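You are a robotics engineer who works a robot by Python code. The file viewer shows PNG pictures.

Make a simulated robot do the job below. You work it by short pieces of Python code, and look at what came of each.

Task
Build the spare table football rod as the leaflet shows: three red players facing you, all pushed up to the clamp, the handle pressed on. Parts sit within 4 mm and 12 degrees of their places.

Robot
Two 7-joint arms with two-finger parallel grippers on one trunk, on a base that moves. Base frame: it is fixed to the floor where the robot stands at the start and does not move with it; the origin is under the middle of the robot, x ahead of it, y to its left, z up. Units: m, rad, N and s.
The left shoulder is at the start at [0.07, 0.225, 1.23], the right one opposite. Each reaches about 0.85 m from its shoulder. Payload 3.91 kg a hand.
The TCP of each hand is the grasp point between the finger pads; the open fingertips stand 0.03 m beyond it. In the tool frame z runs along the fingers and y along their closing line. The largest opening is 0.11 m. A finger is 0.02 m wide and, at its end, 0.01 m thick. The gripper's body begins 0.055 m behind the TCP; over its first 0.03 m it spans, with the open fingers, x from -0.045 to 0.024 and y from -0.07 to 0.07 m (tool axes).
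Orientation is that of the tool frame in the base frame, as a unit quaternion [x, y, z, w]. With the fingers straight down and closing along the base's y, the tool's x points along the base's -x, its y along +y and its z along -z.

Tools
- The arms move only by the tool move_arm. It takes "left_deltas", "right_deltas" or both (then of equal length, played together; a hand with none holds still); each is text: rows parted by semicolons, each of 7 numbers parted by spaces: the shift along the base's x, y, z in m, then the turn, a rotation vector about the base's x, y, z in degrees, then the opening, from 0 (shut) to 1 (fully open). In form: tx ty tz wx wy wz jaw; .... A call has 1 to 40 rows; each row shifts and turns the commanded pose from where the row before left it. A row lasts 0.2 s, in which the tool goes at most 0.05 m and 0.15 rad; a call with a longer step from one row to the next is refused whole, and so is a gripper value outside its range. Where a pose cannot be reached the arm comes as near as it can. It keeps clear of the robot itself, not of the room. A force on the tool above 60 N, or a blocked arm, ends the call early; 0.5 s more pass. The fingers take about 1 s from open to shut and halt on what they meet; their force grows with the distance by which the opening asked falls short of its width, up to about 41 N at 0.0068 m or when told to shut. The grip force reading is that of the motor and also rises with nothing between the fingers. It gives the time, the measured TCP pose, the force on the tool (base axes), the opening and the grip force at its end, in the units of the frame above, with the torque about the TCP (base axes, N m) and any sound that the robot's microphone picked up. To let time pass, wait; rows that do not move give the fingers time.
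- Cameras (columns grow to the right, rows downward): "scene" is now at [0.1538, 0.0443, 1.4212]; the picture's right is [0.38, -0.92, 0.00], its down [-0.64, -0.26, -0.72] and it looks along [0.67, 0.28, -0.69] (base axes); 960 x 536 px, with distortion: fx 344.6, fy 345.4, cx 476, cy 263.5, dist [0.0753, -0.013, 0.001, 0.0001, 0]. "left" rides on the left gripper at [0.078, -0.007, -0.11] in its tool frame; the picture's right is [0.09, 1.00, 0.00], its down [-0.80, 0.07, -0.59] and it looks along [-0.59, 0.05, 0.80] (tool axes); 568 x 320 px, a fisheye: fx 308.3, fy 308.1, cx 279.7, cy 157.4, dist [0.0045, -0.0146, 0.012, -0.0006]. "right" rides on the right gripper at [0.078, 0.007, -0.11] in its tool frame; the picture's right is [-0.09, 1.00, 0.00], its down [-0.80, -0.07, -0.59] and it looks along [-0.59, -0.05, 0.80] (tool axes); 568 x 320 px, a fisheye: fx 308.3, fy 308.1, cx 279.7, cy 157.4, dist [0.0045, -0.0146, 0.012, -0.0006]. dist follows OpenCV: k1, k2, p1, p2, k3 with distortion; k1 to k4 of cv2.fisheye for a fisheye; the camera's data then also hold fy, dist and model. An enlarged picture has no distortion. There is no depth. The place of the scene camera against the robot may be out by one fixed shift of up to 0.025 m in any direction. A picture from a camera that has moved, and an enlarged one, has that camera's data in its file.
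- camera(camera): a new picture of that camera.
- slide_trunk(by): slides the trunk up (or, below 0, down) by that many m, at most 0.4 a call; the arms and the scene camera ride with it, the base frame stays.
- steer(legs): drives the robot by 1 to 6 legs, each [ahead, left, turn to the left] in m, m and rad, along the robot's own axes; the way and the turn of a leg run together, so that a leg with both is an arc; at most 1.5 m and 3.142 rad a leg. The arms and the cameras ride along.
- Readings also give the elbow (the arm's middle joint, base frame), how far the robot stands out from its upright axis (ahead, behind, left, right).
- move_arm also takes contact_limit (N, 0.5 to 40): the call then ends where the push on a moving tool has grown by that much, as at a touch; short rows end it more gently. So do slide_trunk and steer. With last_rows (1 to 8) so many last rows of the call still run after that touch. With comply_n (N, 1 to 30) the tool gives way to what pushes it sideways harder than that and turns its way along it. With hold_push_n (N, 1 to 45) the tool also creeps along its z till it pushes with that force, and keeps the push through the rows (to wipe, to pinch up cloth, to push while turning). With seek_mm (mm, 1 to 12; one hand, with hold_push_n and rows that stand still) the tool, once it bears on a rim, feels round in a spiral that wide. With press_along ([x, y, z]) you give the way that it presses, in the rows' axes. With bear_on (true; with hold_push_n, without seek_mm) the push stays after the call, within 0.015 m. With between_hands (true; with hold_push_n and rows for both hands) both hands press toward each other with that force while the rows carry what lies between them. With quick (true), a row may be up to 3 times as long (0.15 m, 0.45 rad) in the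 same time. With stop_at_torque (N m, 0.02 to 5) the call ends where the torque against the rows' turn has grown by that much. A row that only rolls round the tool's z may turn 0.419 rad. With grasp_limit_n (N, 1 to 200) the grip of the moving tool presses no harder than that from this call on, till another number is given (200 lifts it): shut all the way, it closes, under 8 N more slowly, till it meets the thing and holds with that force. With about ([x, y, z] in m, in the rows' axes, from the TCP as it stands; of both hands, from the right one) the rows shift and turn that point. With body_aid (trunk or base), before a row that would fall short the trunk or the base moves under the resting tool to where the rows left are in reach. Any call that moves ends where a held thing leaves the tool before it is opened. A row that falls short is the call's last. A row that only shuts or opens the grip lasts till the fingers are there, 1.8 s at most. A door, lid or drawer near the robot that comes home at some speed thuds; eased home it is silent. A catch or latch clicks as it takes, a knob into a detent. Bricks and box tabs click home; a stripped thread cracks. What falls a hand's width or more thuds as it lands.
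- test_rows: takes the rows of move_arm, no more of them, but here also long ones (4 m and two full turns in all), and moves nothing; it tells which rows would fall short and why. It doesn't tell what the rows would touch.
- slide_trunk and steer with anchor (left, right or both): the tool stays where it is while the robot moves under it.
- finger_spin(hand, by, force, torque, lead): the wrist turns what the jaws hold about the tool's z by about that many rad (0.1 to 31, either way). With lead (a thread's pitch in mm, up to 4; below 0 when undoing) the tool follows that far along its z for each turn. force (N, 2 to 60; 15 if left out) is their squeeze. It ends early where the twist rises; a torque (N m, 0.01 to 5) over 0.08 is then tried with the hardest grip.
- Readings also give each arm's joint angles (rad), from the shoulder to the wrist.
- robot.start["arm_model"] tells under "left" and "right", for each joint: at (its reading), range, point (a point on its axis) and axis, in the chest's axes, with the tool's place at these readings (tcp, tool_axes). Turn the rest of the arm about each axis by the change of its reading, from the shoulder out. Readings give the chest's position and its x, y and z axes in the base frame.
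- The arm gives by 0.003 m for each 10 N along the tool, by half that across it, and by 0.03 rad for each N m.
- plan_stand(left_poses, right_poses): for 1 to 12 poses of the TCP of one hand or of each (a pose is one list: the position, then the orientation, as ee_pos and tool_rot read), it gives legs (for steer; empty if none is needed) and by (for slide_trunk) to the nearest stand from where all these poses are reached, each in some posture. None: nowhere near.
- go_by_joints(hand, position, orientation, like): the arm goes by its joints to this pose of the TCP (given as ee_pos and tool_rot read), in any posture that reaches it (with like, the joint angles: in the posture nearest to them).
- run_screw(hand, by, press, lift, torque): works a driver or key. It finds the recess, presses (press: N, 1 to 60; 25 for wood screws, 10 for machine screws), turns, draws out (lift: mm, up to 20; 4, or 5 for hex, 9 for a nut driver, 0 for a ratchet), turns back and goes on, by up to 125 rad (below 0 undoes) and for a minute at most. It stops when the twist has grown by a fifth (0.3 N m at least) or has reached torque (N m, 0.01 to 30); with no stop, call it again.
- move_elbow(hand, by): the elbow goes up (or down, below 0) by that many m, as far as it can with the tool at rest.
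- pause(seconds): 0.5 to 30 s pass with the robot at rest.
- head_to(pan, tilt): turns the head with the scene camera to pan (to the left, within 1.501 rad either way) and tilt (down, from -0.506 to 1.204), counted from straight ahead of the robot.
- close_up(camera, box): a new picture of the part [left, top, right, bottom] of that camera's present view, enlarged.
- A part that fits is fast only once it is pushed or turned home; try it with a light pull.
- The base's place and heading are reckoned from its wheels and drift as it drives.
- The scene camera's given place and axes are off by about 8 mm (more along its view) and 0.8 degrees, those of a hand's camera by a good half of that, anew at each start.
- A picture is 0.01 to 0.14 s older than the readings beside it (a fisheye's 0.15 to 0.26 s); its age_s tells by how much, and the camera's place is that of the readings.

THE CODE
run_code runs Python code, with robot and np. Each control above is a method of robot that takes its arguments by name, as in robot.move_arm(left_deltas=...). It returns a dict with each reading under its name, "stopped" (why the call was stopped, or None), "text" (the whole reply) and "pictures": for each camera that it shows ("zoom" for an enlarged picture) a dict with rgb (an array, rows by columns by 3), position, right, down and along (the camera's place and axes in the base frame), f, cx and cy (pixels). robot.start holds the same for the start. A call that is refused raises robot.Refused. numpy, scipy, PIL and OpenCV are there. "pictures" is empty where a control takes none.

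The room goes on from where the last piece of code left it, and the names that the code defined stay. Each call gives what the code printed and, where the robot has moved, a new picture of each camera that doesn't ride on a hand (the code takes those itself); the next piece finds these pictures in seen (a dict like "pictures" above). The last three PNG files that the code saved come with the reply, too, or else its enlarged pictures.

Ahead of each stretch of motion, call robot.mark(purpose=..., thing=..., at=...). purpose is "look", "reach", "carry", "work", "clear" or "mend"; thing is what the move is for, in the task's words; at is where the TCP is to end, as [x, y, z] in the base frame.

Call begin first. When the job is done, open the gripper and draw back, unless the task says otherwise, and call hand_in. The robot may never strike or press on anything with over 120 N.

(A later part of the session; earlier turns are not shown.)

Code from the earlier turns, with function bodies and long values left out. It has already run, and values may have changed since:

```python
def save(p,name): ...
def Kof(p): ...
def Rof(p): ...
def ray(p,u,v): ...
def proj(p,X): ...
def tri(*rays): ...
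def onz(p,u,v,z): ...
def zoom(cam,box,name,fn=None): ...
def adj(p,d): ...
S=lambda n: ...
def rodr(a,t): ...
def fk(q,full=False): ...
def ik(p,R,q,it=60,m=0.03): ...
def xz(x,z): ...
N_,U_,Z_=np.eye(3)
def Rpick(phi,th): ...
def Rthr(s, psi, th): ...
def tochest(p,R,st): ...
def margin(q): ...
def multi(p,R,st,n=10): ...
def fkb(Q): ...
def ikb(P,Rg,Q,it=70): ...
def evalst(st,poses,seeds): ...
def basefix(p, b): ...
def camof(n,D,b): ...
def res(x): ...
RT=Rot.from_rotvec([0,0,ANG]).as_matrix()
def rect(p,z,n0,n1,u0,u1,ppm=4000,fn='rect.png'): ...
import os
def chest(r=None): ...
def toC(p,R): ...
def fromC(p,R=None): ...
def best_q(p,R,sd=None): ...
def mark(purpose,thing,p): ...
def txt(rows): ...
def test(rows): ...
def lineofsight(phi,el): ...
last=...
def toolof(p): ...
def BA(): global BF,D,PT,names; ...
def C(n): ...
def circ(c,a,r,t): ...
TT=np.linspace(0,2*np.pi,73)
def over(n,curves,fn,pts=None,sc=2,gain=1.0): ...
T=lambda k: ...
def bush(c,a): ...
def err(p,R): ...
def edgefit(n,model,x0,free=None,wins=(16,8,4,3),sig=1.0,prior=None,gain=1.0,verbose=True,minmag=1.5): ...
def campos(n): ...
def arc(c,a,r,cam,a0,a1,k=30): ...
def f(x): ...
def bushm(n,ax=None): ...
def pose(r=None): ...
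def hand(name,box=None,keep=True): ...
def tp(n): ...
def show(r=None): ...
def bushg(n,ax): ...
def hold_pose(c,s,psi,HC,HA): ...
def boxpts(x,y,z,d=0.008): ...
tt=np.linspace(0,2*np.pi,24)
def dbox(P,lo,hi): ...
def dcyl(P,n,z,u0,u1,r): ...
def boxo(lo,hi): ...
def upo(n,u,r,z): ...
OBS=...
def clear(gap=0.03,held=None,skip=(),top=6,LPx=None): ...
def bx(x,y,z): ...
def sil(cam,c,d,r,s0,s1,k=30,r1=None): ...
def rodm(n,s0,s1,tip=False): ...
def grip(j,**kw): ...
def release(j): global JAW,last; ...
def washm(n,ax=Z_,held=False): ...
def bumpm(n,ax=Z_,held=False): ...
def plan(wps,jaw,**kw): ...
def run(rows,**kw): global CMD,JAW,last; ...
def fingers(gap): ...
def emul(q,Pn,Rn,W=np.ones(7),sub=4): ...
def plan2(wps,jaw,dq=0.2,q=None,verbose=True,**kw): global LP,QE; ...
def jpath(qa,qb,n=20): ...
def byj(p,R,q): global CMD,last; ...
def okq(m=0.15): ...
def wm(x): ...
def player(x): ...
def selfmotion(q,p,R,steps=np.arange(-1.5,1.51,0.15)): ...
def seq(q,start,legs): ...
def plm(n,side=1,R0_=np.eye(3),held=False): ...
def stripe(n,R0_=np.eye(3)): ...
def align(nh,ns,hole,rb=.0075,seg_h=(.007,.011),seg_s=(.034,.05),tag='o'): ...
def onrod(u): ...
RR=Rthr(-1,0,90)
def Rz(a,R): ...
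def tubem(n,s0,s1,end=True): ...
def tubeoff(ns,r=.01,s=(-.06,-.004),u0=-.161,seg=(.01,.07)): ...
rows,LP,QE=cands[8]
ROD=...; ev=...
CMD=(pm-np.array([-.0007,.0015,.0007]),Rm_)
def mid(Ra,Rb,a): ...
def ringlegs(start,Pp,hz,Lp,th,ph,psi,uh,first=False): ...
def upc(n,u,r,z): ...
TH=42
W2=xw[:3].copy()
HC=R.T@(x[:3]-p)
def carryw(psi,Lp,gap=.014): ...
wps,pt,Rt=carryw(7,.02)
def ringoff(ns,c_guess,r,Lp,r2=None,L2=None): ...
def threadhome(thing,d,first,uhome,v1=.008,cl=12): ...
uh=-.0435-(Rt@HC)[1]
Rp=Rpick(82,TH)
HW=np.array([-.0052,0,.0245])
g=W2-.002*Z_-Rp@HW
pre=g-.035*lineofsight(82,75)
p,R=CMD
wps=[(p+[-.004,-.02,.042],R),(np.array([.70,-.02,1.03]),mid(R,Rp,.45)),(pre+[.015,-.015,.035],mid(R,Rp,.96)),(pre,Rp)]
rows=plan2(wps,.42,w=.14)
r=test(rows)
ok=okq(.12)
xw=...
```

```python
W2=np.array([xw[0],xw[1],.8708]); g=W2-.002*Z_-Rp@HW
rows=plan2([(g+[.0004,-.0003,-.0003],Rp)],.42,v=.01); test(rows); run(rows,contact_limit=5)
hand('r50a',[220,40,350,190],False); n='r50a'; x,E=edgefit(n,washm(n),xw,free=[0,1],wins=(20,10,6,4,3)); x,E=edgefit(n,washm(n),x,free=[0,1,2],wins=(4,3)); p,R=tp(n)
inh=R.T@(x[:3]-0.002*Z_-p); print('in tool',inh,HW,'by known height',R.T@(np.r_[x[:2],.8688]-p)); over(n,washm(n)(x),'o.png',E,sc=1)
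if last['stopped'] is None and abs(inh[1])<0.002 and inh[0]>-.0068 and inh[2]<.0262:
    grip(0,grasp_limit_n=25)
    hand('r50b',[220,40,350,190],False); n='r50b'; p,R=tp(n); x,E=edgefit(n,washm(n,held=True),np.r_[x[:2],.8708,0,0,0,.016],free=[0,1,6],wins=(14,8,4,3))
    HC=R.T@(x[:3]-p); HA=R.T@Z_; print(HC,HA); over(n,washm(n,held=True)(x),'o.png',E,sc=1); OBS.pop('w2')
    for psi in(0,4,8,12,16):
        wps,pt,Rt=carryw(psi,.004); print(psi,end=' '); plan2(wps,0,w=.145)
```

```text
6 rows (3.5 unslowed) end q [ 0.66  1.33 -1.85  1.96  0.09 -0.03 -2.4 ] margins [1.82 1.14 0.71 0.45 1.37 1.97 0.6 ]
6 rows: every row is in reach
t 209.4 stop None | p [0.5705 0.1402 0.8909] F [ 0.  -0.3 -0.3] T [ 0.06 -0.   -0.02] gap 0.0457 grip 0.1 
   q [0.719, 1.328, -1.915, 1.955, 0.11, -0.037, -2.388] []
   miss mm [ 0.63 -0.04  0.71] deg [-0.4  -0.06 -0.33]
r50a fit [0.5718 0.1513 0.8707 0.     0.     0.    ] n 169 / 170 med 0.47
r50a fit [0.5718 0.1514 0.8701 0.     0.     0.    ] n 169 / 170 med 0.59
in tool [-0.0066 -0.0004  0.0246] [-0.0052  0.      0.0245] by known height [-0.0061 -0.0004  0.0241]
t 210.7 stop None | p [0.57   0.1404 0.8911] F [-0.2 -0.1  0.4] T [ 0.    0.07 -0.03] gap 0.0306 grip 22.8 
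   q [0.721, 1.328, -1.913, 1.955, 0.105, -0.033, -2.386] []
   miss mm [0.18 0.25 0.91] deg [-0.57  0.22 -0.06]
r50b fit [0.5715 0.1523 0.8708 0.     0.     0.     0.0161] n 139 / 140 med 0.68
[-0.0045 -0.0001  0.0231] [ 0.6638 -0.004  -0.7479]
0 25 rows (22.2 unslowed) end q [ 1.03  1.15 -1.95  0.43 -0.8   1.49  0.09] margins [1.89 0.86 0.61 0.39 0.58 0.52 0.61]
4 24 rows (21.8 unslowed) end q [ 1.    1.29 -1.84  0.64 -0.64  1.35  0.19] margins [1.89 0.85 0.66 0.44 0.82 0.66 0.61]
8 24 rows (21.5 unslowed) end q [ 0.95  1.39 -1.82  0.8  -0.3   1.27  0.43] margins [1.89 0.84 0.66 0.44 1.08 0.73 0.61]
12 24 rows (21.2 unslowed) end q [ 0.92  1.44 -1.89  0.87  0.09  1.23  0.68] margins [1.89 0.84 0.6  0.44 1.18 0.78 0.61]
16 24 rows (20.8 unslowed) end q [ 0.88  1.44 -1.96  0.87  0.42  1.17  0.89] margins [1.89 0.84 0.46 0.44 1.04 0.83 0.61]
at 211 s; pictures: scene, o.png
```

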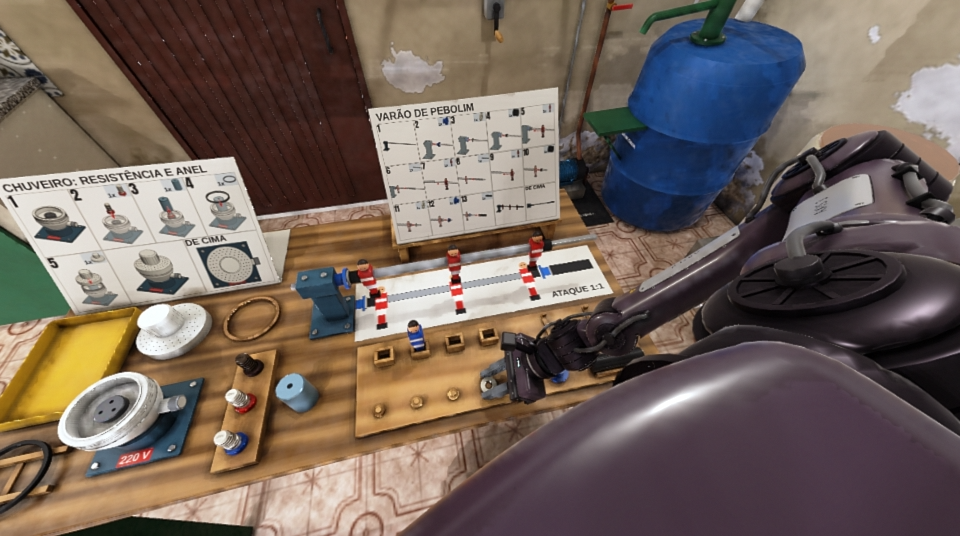

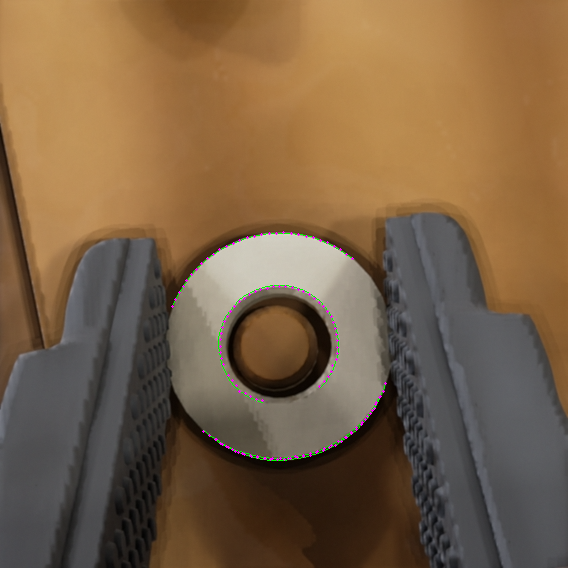

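```python
wps,pt,Rt=carryw(9,.004,gap=.012); rows=plan2(wps,0,w=.14); held=circ(HC-.004*HA,HA,.016,tt); clear(.031,held,skip=('board','table','pegs'),top=6); r=test(rows); xwr=x[6]
if 'every row' in r['text'] and okq(0.12):
    mark('carry','second washer',pt); run(rows); zoom('scene',[570,210,640,265],'s51'); os.remove('s51.png'); off=ringoff('s51',-.161,.016,.004)
    hand('r51a',[220,60,350,200],False); n='r51a'; p,R=tp(n); c=p+R@HC; dr=(ROD-c)*[1,0,1]; print('rod - part by reading',dr*1e3,dr@ev*1e3)
    over(n,washm(n,R@HA,True)(np.r_[c,0,0,0,xwr])+[circ(ROD,U_,.0045,TT),circ(ROD+.005*U_,U_,.007,TT)],'o2.png',sc=2,gain=1.5)
```

```text
25 rows (22.1 unslowed) end q [ 0.94  1.41 -1.83  0.84 -0.21  1.25  0.49] margins [1.89 0.84 0.66 0.44 1.11 0.75 0.61]
clearance: fing/rod 7@21.5, held/rod 14@24, back/b2 42@0, body/b2 42@0, fing/sock 49@4.5, fing/cr 50@9
25 rows: every row is in reach
t 216.8 stop None | p [ 0.8097 -0.1838  0.9965] F [ 0.2  0.5 -0.7] T [ 0.02  0.01 -0.02] gap 0.0306 grip 22.5 
   q [0.942, 1.415, -1.806, 0.838, -0.276, 1.265, 0.435] []
   miss mm [-0.05  1.49  0.73] deg [ 0.34 -0.01  0.41]
s51 fit [ 0.8118 -0.149   0.985   0.007   0.     -0.0064] n 60 / 60 med 0.25
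s51 fit [ 0.8118 -0.1594  0.9847] n 134 / 146 med 0.49
part - rod mm -0.14
rod - part by reading [ 0.1669  0.     -0.8817] -0.43091608216633825
at 217 s; pictures: scene, o.png, o2.png
```

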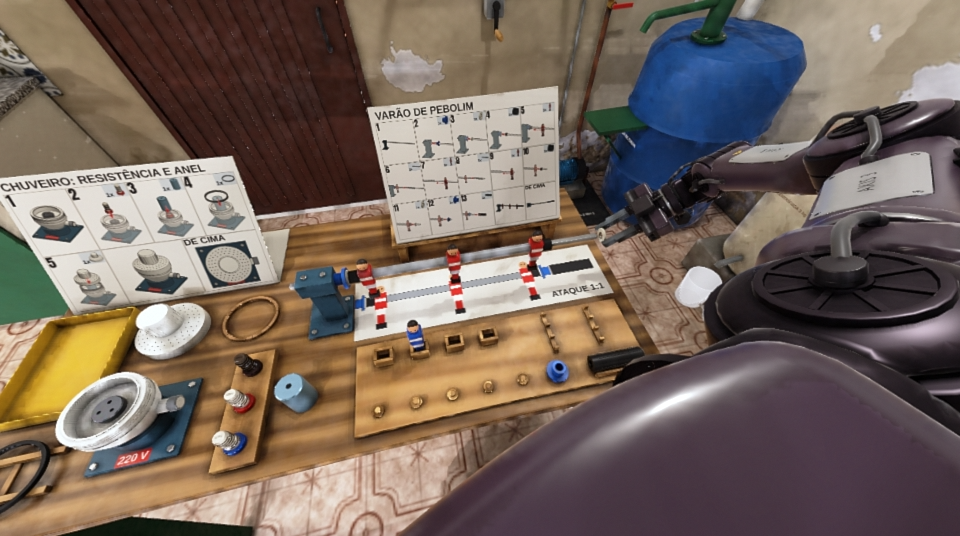

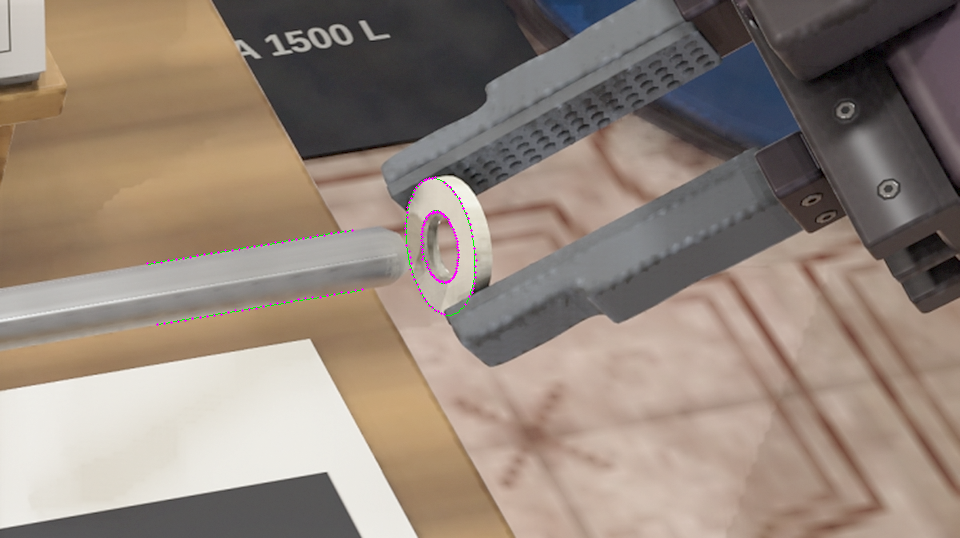

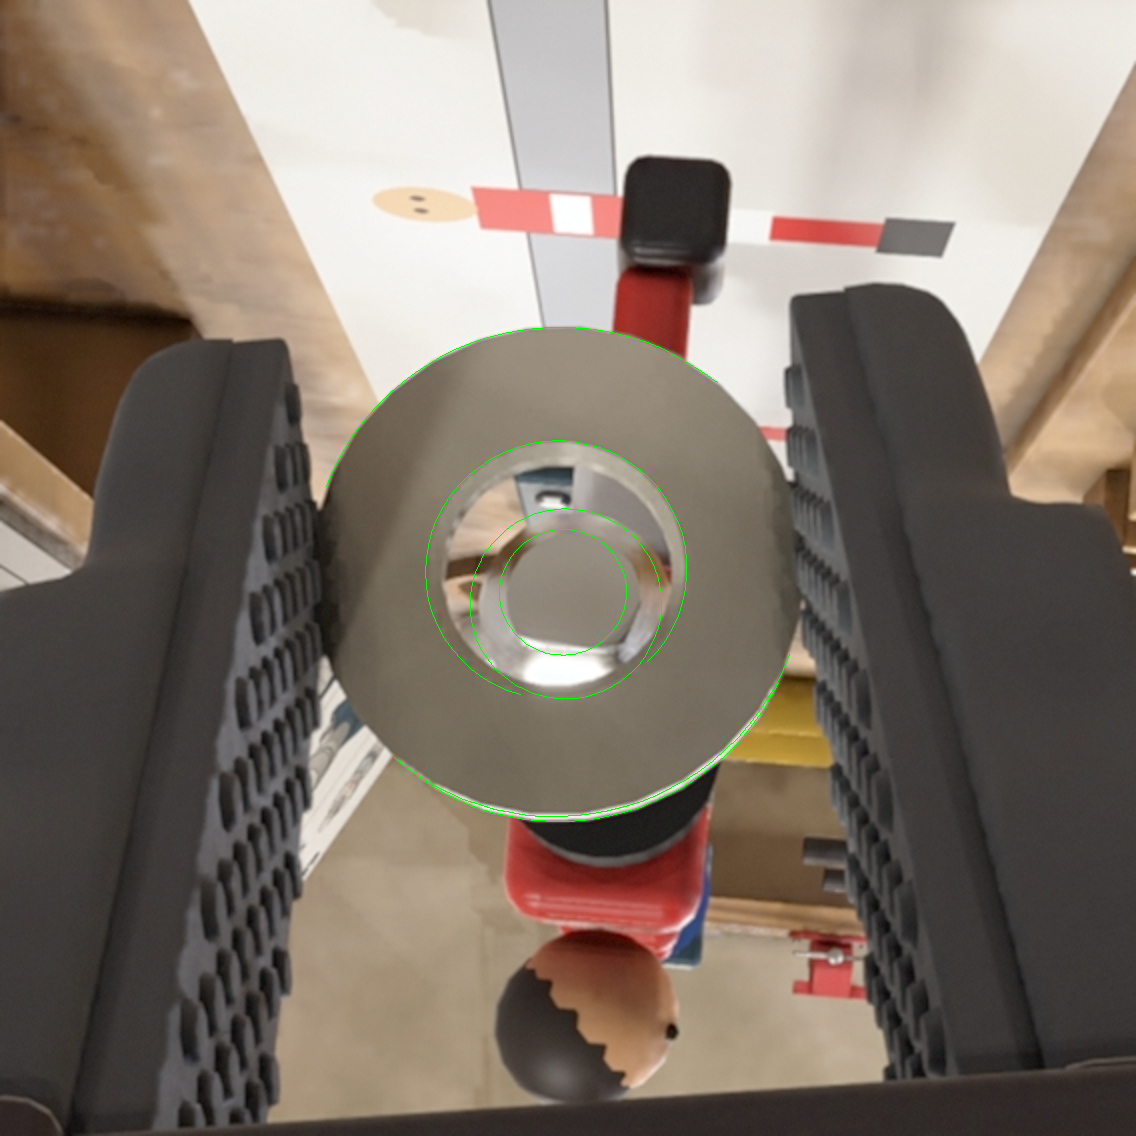

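```python
uh=-.0455-(Rt@HC)[1]; print(uh)
threadhome('second washer',[0,0,-.0003],.03,uh,v1=.006,cl=10); zoom('scene',[500,205,620,280],'s52')
```

```text
-0.06580000000176417
6 rows (5.0 unslowed) end q [ 1.01  1.45 -1.82  0.97 -0.33  1.15  0.43] margins [1.96 1.11 0.74 0.84 1.14 0.78 2.57]
t 218.4 stop None | p [ 0.8094 -0.1514  0.9963] F [-0.9  0.4  0.6] T [0.01 0.02 0.  ] gap 0.0306 grip 23.0 
   q [0.99, 1.449, -1.805, 0.967, -0.319, 1.164, 0.428] []
   miss mm [-0.37  3.89  0.83] deg [ 0.34 -0.01  0.41]
7 rows (4.6 unslowed) end q [ 1.04  1.48 -1.76  1.21 -0.35  0.94  0.49] margins [1.93 1.08 0.76 0.97 1.11 0.88 2.51]
7 rows: every row is in reach
t 220.2 stop None | p [ 0.8091 -0.0801  0.9958] F [ 1.1 -0.8  0.6] T [-0.01 -0.01 -0.01] gap 0.0306 grip 23.0 
   q [1.011, 1.484, -1.74, 1.21, -0.344, 0.955, 0.482] []
   miss mm [-0.5   1.61  0.21] deg [ 0.34 -0.01  0.41]
8 rows (7.3 unslowed) end q [ 1.02  1.48 -1.73  1.27 -0.35  0.88  0.51] margins [1.94 1.08 0.83 1.18 1.11 1.07 2.49]
t 222.5 stop stopped in row 8 (right hand): the force on the tool changed by as much as was asked; the commanded pose now lies on the row's line, as far along as the tool got | p [ 0.8103 -0.0658  0.9961] F [ 0.1 -3.8 -0.5] T [-0.07  0.03 -0.05] gap 0.0306 grip 22.3 
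   q [1.011, 1.484, -1.724, 1.248, -0.349, 0.911, 0.497] []
   rebased; clock: 222.5
at 223 s; pictures: scene, s52.png
```

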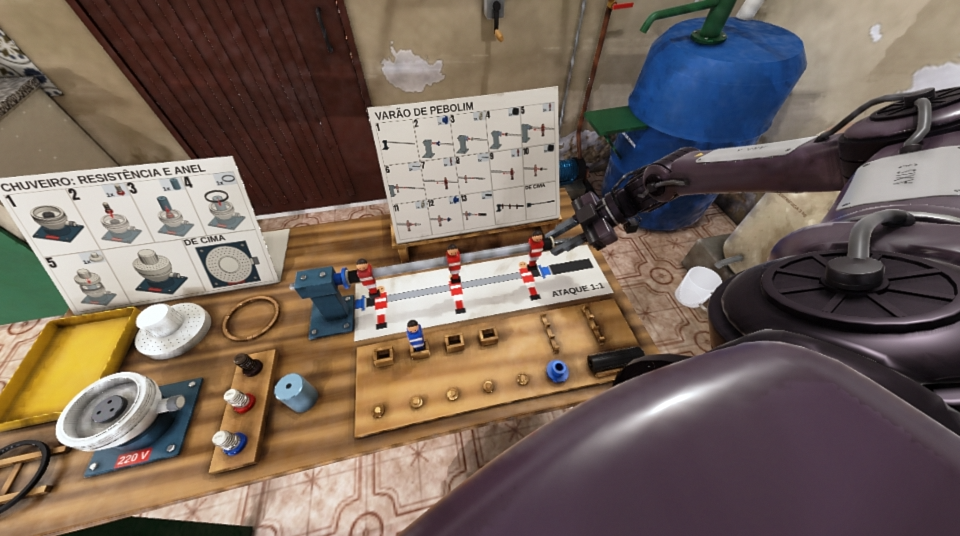

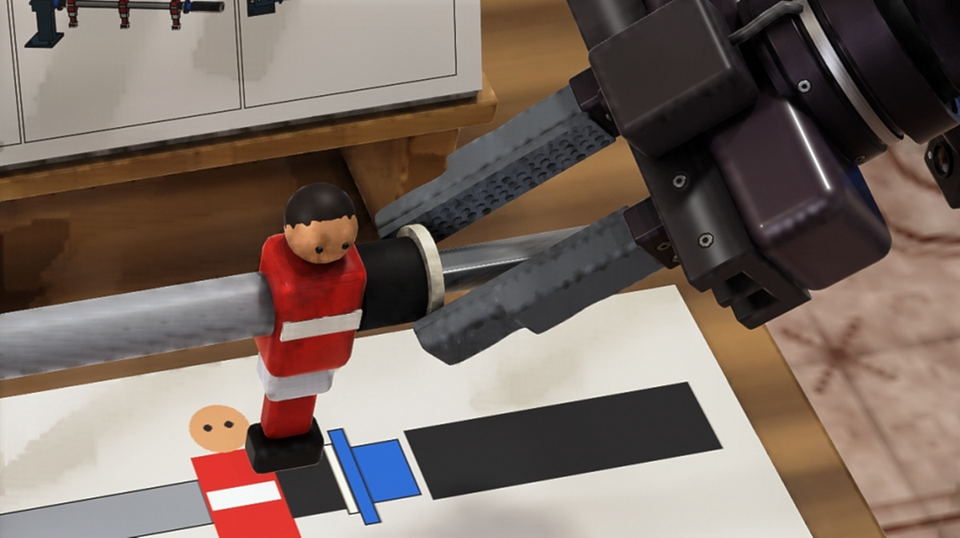

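```python
OBS['W2']=lambda P:dcyl(P,ROD[0],ROD[2],-.046,-.042,.016)
B2=np.array([.5712,.008,.891]); Rp=Rpick(85,TH); g=B2-.002*Z_-.0225*Rp[:,2]; pre=g-.04*lineofsight(85,75)
clear(.044,LPx=(np.array([g]),np.array([Rp])),skip=('b2',))
p,R=CMD
wps=[(p+[-.002,-.025,.042],R),(np.array([.70,-.085,1.025]),mid(R,Rp,.45)),(pre+[.02,-.012,.025],mid(R,Rp,.96)),(pre,Rp)]
rows=plan2(wps,.40,w=.14); clear(.044,top=8); r=test(rows); ok=okq(.12)
```

```text
clearance: fing/cr 5@0, fing/board 16@0, body/h 24@0, fing/table 24@0, body/cr 35@0, fing/h 42@0
25 rows (22.4 unslowed) end q [ 0.61  1.77 -1.84  1.98  0.04  0.4  -2.54] margins [1.76 0.72 0.73 0.53 0.92 1.07 0.46]
clearance: fing/W2 5@0.5, fing/K2 8@0, fing/rod 13@1, fing/P3 16@0, body/rod 24@0, fing/b2 26@25, fing/cr 31@25, cam/rod 36@0
25 rows: every row is in reach
at 223 s; pictures: scene
```

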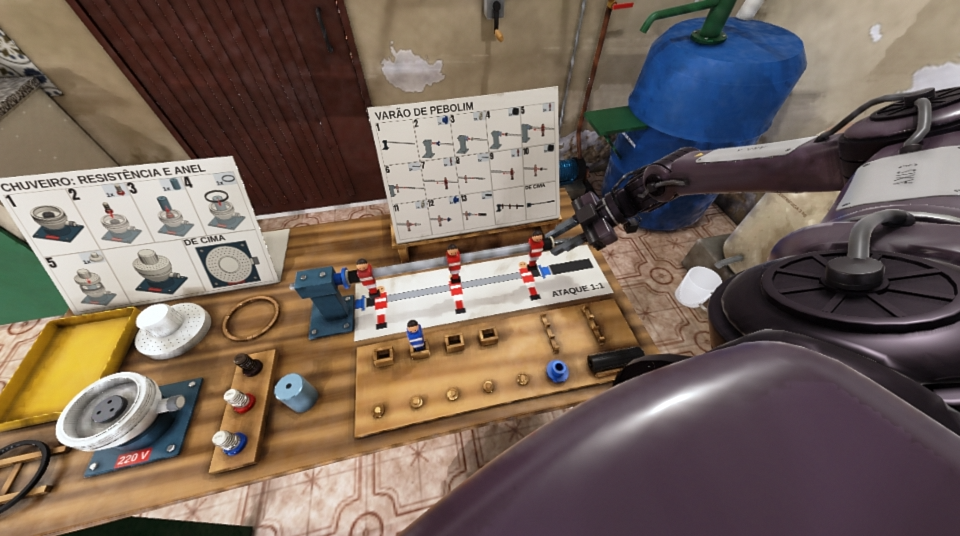

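```python
mark('clear','second washer',p); release(0.40)
mark('reach','second blue bushing',g); run(rows)
hand('r53a',[200,20,380,200],False); n='r53a'
def bushm2(n):
    cam=campos(n)
    return lambda x:[arc(x[:3],Z_,.013,cam,0,360,60),arc(x[:3],Z_,.0085,cam,0,360,60),arc(x[:3]-.018*Z_,Z_,.022,cam,60,300,60)]
xb,E=edgefit(n,bushm2(n),B2,free=[0,1],wins=(14,8,4,3)); xb,E=edgefit(n,bushm2(n),xb,wins=(4,3)); over(n,bushm2(n)(xb),'o.png',E,sc=1); zoom('scene',[500,205,620,280],'s53')
```

```text
open 0.0437 None
t 229.2 stop None | p [ 0.5676 -0.0152  0.9439] F [ 0.3  0.  -0.1] T [-0.02 -0.01 -0.03] gap 0.0437 grip 0.0 
   q [0.55, 1.773, -1.784, 1.988, 0.049, 0.389, -2.536] []
   miss mm [-1.43  2.12 -0.46] deg [-0.51  0.21  0.07]
r53a fit [0.5708 0.0091 0.891 ] n 162 / 180 med 0.24
r53a fit [0.5707 0.009  0.8913] n 163 / 180 med 0.24
at 229 s; pictures: scene, o.png, s53.png
```

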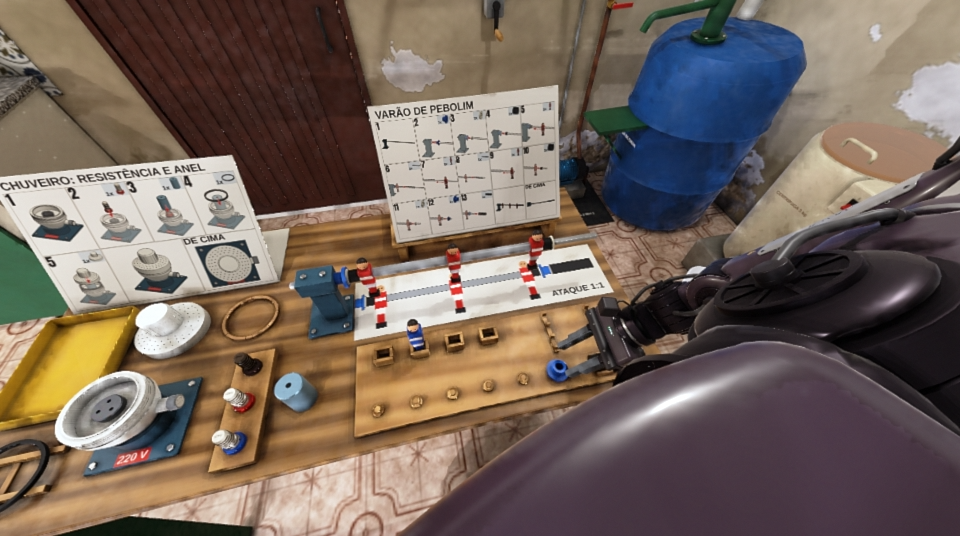

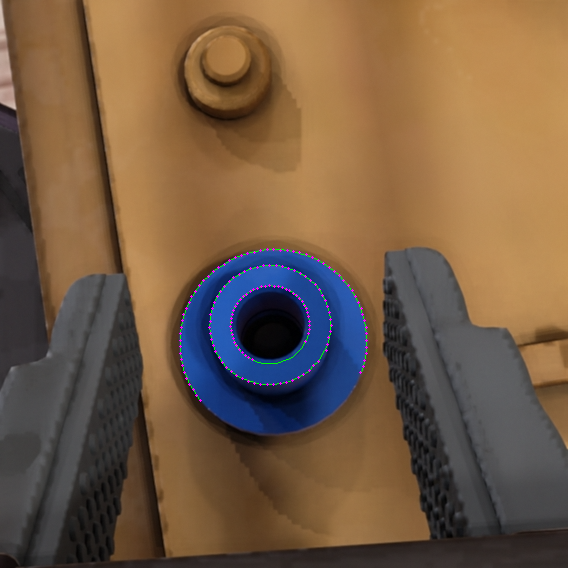

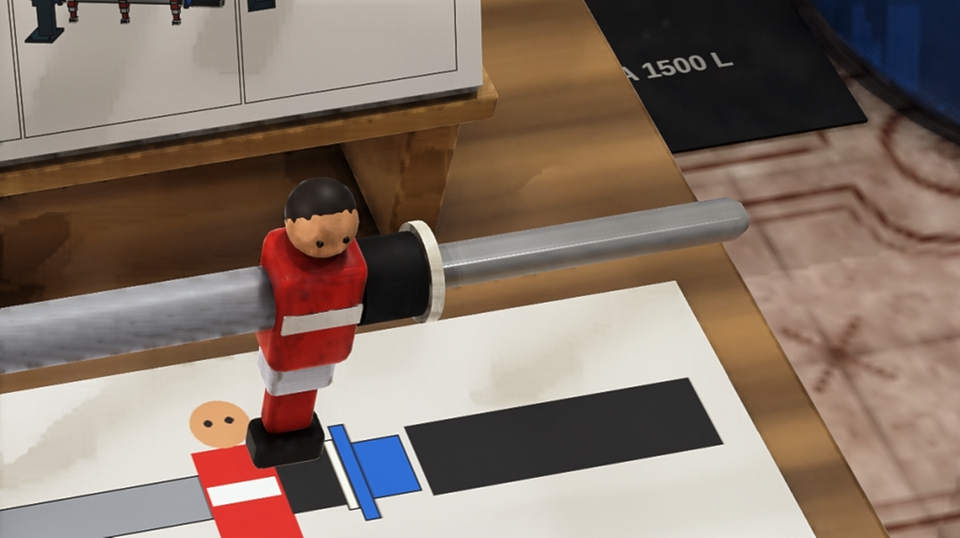

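```python
pm,Rm_=pose(); CMD=(CMD[0]+0.6*(pm-CMD[0]),mid(CMD[1],Rm_,.7))
B2=xb.copy(); g=B2-.002*Z_-.0225*Rp[:,2]
rows=plan2([(g,Rp)],.40,v=.012); clear(.044,skip=('b2',),top=3); test(rows); run(rows); grip(0,grasp_limit_n=28)
hand('r54a',[220,40,350,190],False); n='r54a'; p,R=tp(n); cam=campos(n)
bm=lambda x:[arc(x[:3],Z_,.013,cam,-55,55),arc(x[:3],Z_,.013,cam,125,235),arc(x[:3],Z_,.0085,cam,0,360,60),arc(x[:3]-.018*Z_,Z_,.022,cam,-30,30),arc(x[:3]-.018*Z_,Z_,.022,cam,155,205)]
x,E=edgefit(n,bm,np.r_[p[:2]+(B2-g)[:2],B2[2]],free=[0,1],wins=(14,8,4),gain=1.5); x,E=edgefit(n,bm,x,wins=(4,3),gain=1.5)
HC=R.T@(x[:3]-p); HA=R.T@Z_; print(HC,HA); over(n,bm(x),'o.png',E,sc=1,gain=1.5); OBS.pop('b2')
for psi in(2,6,10,14,18):
    wps,pt,Rt=carryw(psi,.024); print(psi,end=' '); plan2(wps,0,w=.145)
```

```text
6 rows (3.3 unslowed) end q [ 0.54  1.63 -1.82  1.88  0.12  0.37 -2.52] margins [1.69 0.81 0.74 0.54 1.35 1.62 0.47]
clearance: fing/cr 6@6, fing/board 16@6, body/h 24@6
6 rows: every row is in reach
t 230.7 stop None | p [ 0.5715 -0.0055  0.9066] F [ 0.9 -0.2 -0.7] T [0.02 0.03 0.02] gap 0.0437 grip 0.0 
   q [0.524, 1.634, -1.817, 1.883, 0.129, 0.365, -2.527] []
   miss mm [2.04 0.41 0.6 ] deg [-0.16 -0.25  0.  ]
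t 232.3 stop None | p [ 0.5709 -0.0057  0.9069] F [ 0.2 -0.1  0.4] T [-0.01 -0.01  0.01] gap 0.0243 grip 25.8 
   q [0.524, 1.634, -1.813, 1.88, 0.124, 0.367, -2.525] []
   miss mm [1.49 0.21 0.9 ] deg [-0.05 -0.16 -0.04]
r54a fit [0.5722 0.0094 0.8913] n 173 / 180 med 0.28
r54a fit [0.5722 0.0093 0.8918] n 177 / 180 med 0.24
[ 0.0012 -0.0001  0.0213] [ 0.6677  0.0022 -0.7444]
2 25 rows (22.2 unslowed) end q [ 1.01  1.13 -1.98  0.33 -0.82  1.56  0.03] margins [1.69 0.78 0.58 0.3  0.48 0.45 0.48]
6 25 rows (21.9 unslowed) end q [ 1.    1.26 -1.84  0.55 -0.74  1.4   0.07] margins [1.69 0.78 0.72 0.51 0.71 0.61 0.48]
10 24 rows (21.6 unslowed) end q [ 0.93  1.4  -1.78  0.76 -0.37  1.3   0.34] margins [1.69 0.79 0.77 0.53 1.1  0.71 0.48]
14 24 rows (21.2 unslowed) end q [ 0.88  1.45 -1.87  0.85  0.15  1.25  0.7 ] margins [1.69 0.79 0.64 0.53 1.23 0.76 0.48]
18 25 rows (20.9 unslowed) end q [ 0.79  1.43 -1.9   0.82  0.55  1.19  0.96] margins [1.69 0.79 0.46 0.53 0.88 0.81 0.48]
at 232 s; pictures: scene, o.png
```

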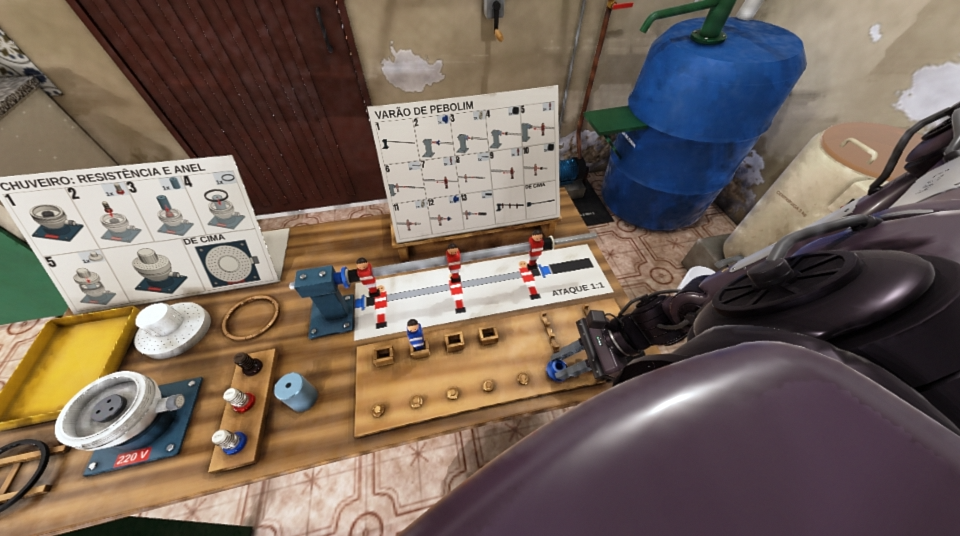

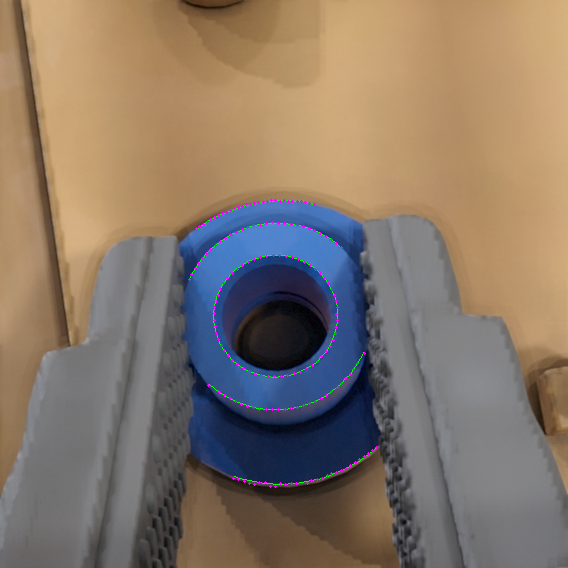

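```python
wps,pt,Rt=carryw(12,.024,gap=.014); rows=plan2(wps,0,w=.14); held=np.vstack([circ(HC-.024*HA,HA,.022,tt),circ(HC-.018*HA,HA,.022,tt)]); clear(.025,held,skip=('board','table','pegs'),top=6); r=test(rows)
if 'every row' in r['text'] and okq(0.12):
    mark('carry','second blue bushing',pt); run(rows); zoom('scene',[570,210,640,265],'s55'); os.remove('s55.png'); off=ringoff('s55',-.163,.022,.024)
    hand('r55a',[220,60,350,200],False); n='r55a'; p,R=tp(n); c=p+R@HC; c2=c-.024*R@HA; dr=(ROD-c2)*[1,0,1]; print('rod - part by reading',dr*1e3,dr@ev*1e3)
    over(n,bush(c,R@HA)+[circ(ROD,U_,.0045,TT),circ(ROD+.005*U_,U_,.007,TT)],'o2.png',sc=2,gain=1.5)
```

```text
25 rows (22.1 unslowed) end q [ 0.9   1.44 -1.81  0.83 -0.11  1.27  0.52] margins [1.69 0.79 0.72 0.52 1.19 0.74 0.48]
clearance: held/rod 13@22, fing/cr 14@0, fing/rod 15@20.5, held/cr 22@1, body/h 24@0, body/cr 36@0
25 rows: every row is in reach
t 238.4 stop None | p [ 0.8078 -0.1993  0.9992] F [-1.1 -0.2 -0.9] T [ 0.    0.   -0.01] gap 0.0243 grip 26.3 
   q [0.888, 1.435, -1.813, 0.827, -0.079, 1.276, 0.539] []
   miss mm [-0.77  2.77  0.44] deg [0.1  0.28 0.47]
s55 fit [ 0.8118 -0.149   0.9848  0.007   0.     -0.0064] n 60 / 60 med 0.26
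s55 fit [ 0.8118 -0.1601  0.9844] n 145 / 146 med 0.25
part - rod mm -0.27
rod - part by reading [ 1.0365  0.     -0.5271] 0.4660179326483389
at 238 s; pictures: scene, o.png, o2.png
```

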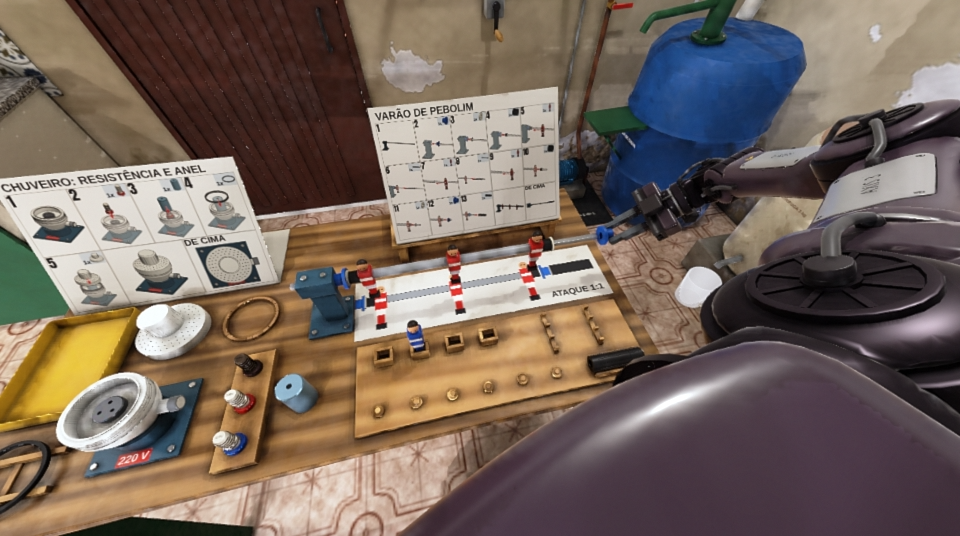

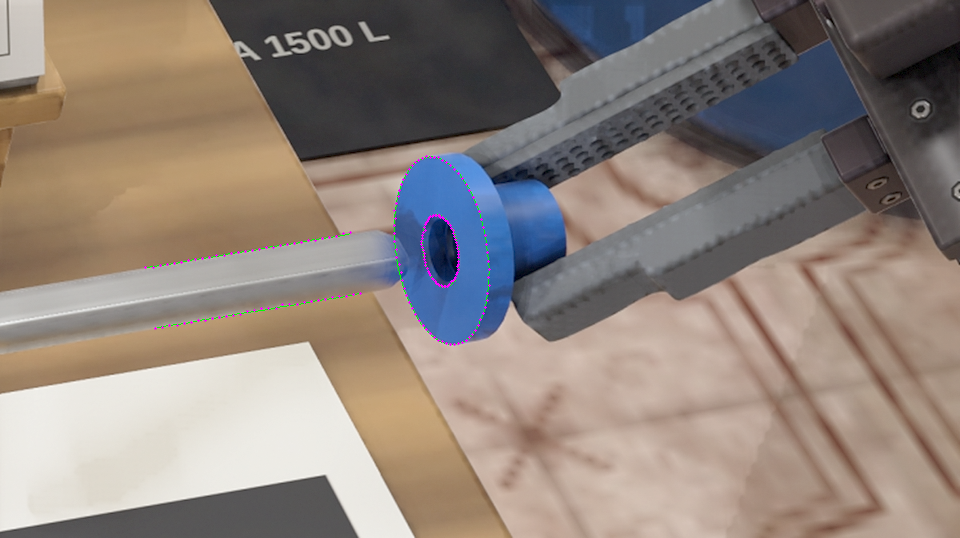

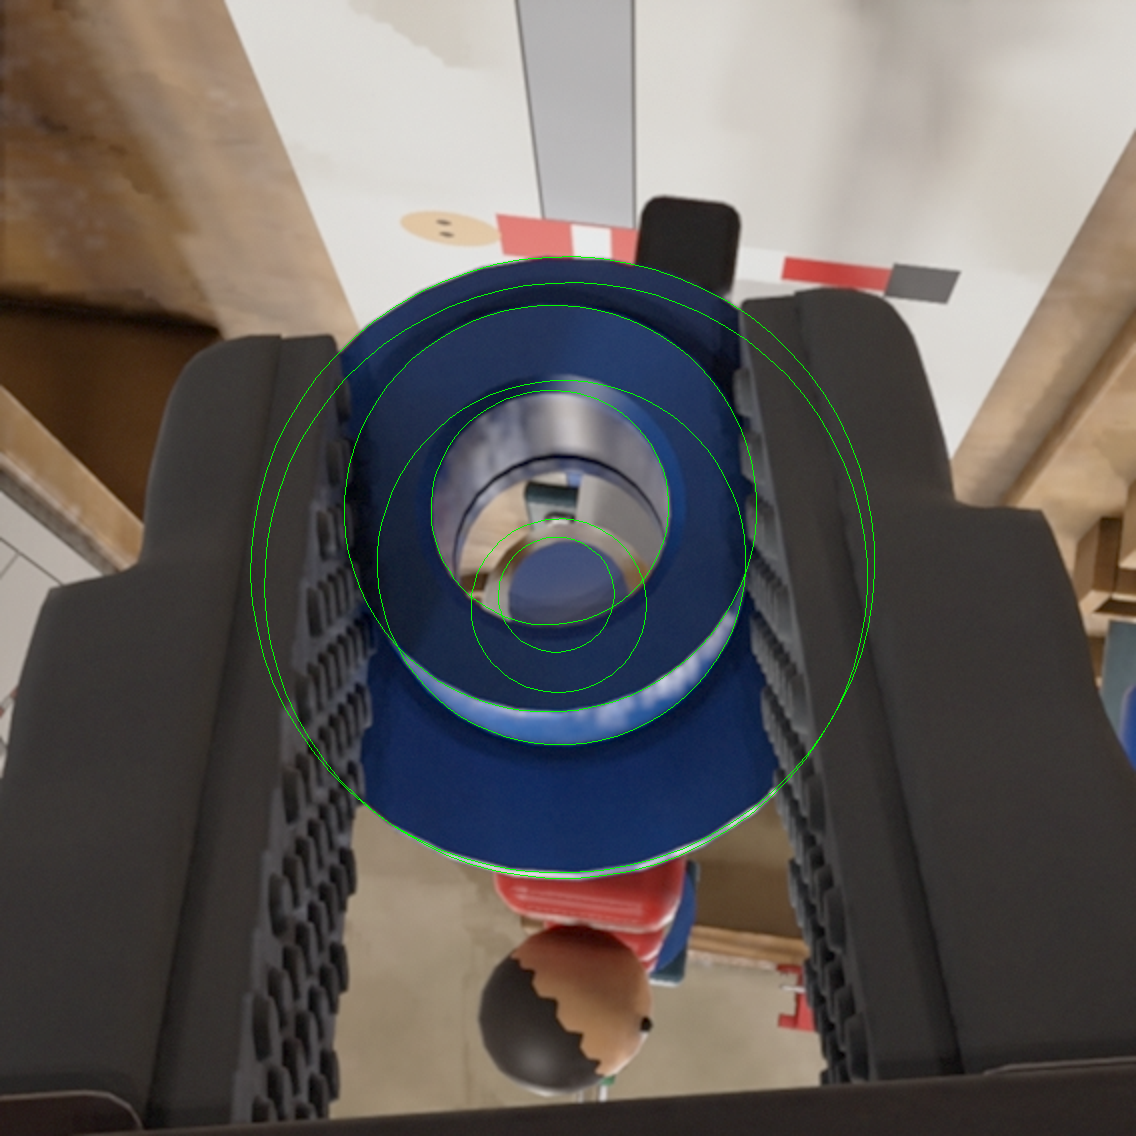

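```python
uh=-.0695-(Rt@HC)[1]; print(uh)
threadhome('second blue bushing',[0,0,-.0002],.04,uh,v1=.008,cl=12); zoom('scene',[500,205,620,280],'s56')
```

```text
-0.08460233209504857
6 rows (5.0 unslowed) end q [ 1.04  1.48 -1.89  1.01 -0.21  1.13  0.47] margins [1.92 1.08 0.68 0.83 1.26 0.77 2.47]
t 240.4 stop None | p [ 0.8095 -0.1604  0.9987] F [0.1 0.7 0.1] T [ 0.01 -0.03 -0.02] gap 0.0243 grip 25.9 
   q [1.031, 1.475, -1.885, 0.995, -0.195, 1.148, 0.478] []
   miss mm [0.92 1.71 0.14] deg [0.1  0.28 0.47]
6 rows (4.0 unslowed) end q [ 1.1   1.51 -1.86  1.21 -0.28  0.95  0.48] margins [1.87 1.05 0.68 1.   1.19 0.9  2.52]
6 rows: every row is in reach
t 242.0 stop None | p [ 0.8083 -0.0971  0.9973] F [ 1.  -0.5  0.4] T [-0.   -0.01  0.  ] gap 0.0243 grip 25.5 
   q [1.082, 1.508, -1.847, 1.204, -0.276, 0.963, 0.473] []
   miss mm [-0.34  1.2  -1.28] deg [0.1  0.28 0.47]
8 rows (7.3 unslowed) end q [ 1.1   1.51 -1.83  1.27 -0.28  0.89  0.49] margins [1.87 1.05 0.72 1.19 1.18 1.06 2.51]
t 244.1 stop stopped in row 8 (right hand): the force on the tool changed by as much as was asked; the commanded pose now lies on the row's line, as far along as the tool got | p [ 0.8095 -0.0842  0.9997] F [-0.8 -3.9  0.5] T [-0.02 -0.02  0.  ] gap 0.0243 grip 26.3 
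   q [1.084, 1.508, -1.831, 1.237, -0.29, 0.927, 0.478] []
   rebased; clock: 244.1
at 244 s; pictures: scene, s56.png
```

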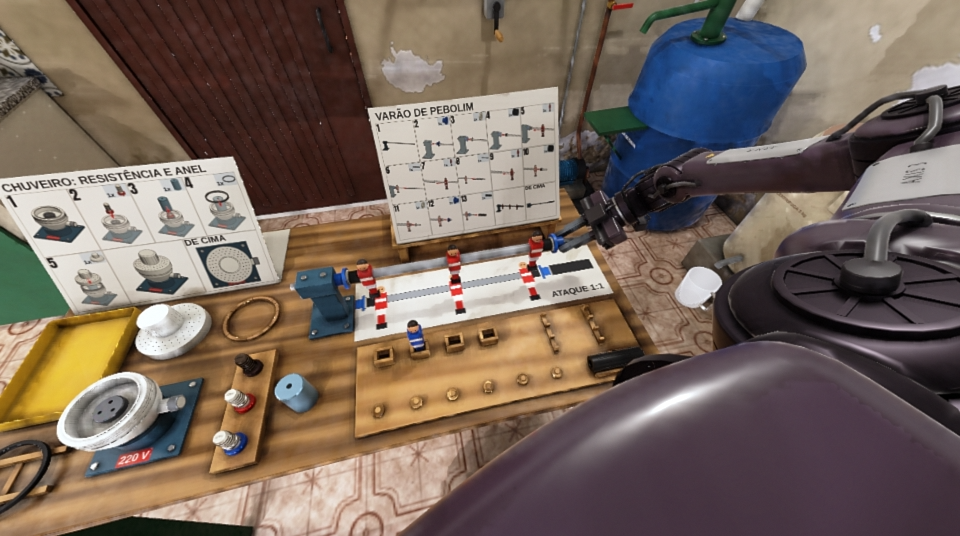

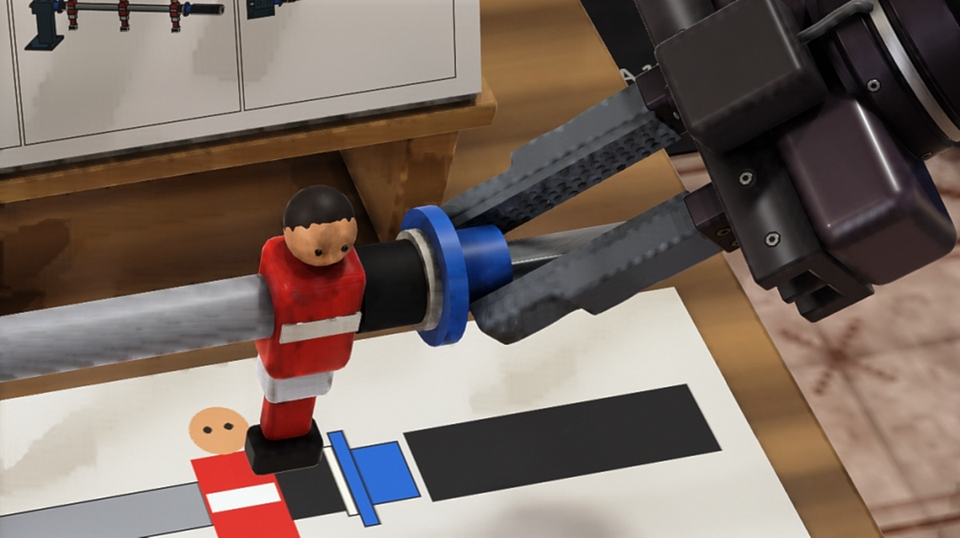

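```python
OBS['B2']=lambda P:np.minimum(dcyl(P,ROD[0],ROD[2],-.052,-.046,.022),dcyl(P,ROD[0],ROD[2],-.07,-.046,.013))
zoom('scene',[575,330,655,390],'s57')
H0=np.array([.5715,-.0626,.8758]); g=np.array([.5715,-.118,.901]); pre=g+[0,0,.055]; p,R=CMD
wps=[(p+[-.003,-.03,.04],R),(np.array([.69,-.125,1.02]),mid(R,RR,.6)),(pre+[.015,0,.02],RR),(pre,RR)]
rows=plan2(wps,.44,w=.13); clear(.042,top=8); r=test(rows); ok=okq(.12); ROWS=rows
pt=ROD+[0,-.068,.025]; print(seq(QE[-1],(pre,RR),[[(g,RR)],[(g+[0,0,.04],RR),(np.array([.72,-.22,1.0]),RR),(pt+[-.02,-.014,0],RR),(pt,RR)],[(pt+.09*U_,RR)]]))
```

```text
11 rows (8.7 unslowed) end q [ 1.01  1.89 -1.86  2.12 -0.76 -0.25  0.56] margins [1.79 0.64 0.7  0.39 0.62 1.07 2.44]
clearance: fing/B2 3@0, fing/W2 10@0, fing/rod 12@1, fing/K2 15@0, body/rod 28@0, fing/P3 33@0, fing/h 37@11, fing/cr 41@11
11 rows: every row is in reach
(array([1.7705, 0.6791, 0.5878, 0.3888, 0.2136, 1.7419, 2.4467]), array([ 1.1966,  1.3917, -1.5146,  1.3161, -1.2525,  0.0111,  0.3732]), 18)
at 244 s; pictures: scene, s57.png
```

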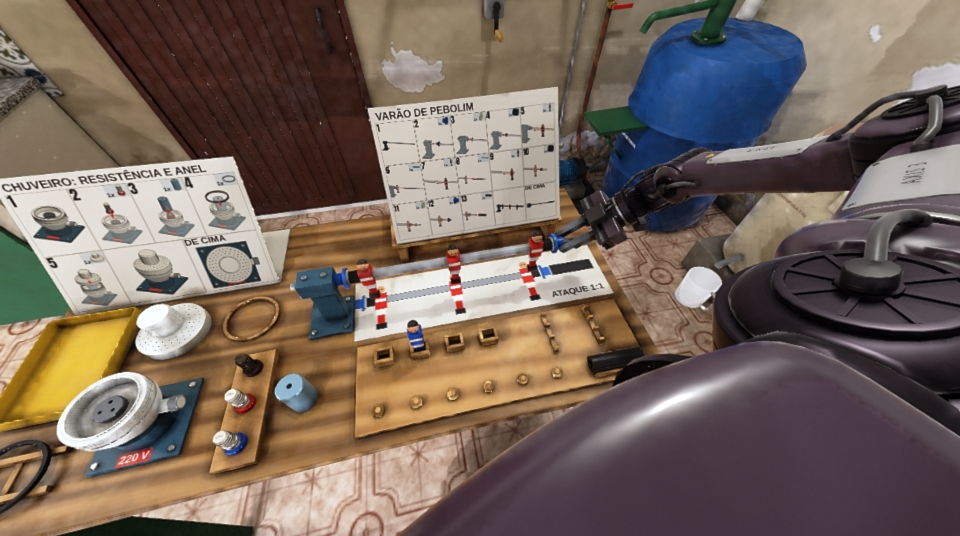

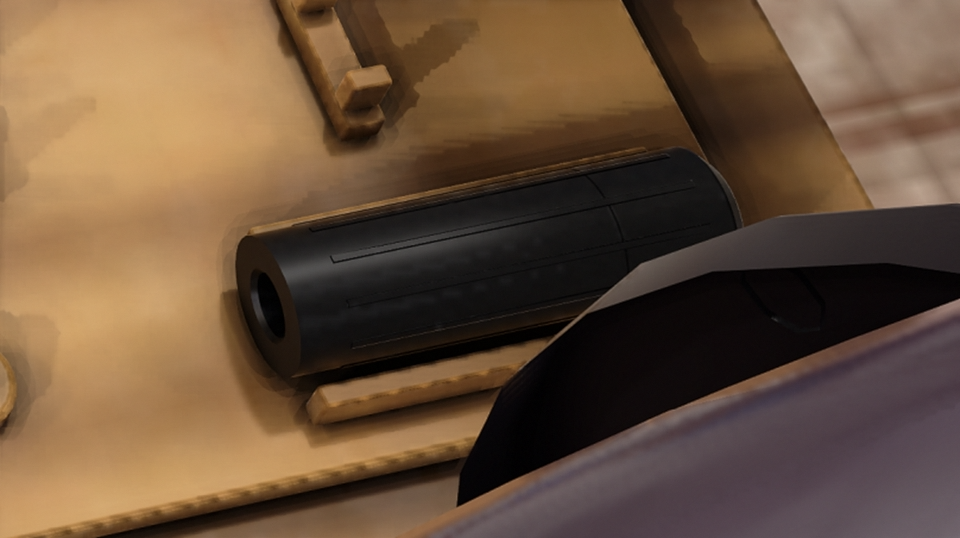

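```python
b=onz(C('s57'),319,423,.8555); print([(h,np.round(proj(C('s57'),b+[0,0,h])[0],1)) for h in(.005,.007,.009,.011)])
mark('clear','second blue bushing',p); release(0.44)
mark('reach','handle',g); run(ROWS)
hand('r58a',[180,0,400,200],False); n='r58a'
xh_,E=edgefit(n,tubem(n,-.085,-.005),np.r_[H0,.016,0,0],free=[0,1,3,4],wins=(12,6,4,3),gain=1.6); over(n,tubem(n,-.085,-.005)(xh_),'o.png',E,sc=2,gain=1.5); zoom('scene',[500,205,620,280],'s58')
```

```text
[(0.005, array([324.7, 414.8])), (0.007, array([327. , 411.5])), (0.009, array([329.3, 408.2])), (0.011, array([331.6, 404.8]))]
open 0.0484 None
t 248.4 stop None | p [ 0.571  -0.1172  0.9554] F [-0.4 -0.3  0.5] T [-0.   -0.02  0.02] gap 0.0484 grip 0.0 
   q [0.99, 1.883, -1.866, 2.119, -0.726, -0.251, 0.543] []
   miss mm [-0.49  0.79 -0.6 ] deg [-0.03 -0.32  0.1 ]
r58a fit [ 0.5726 -0.0635  0.8758  0.0161 -0.0002  0.    ] n 79 / 80 med 0.19
at 248 s; pictures: scene, o.png, s58.png
```

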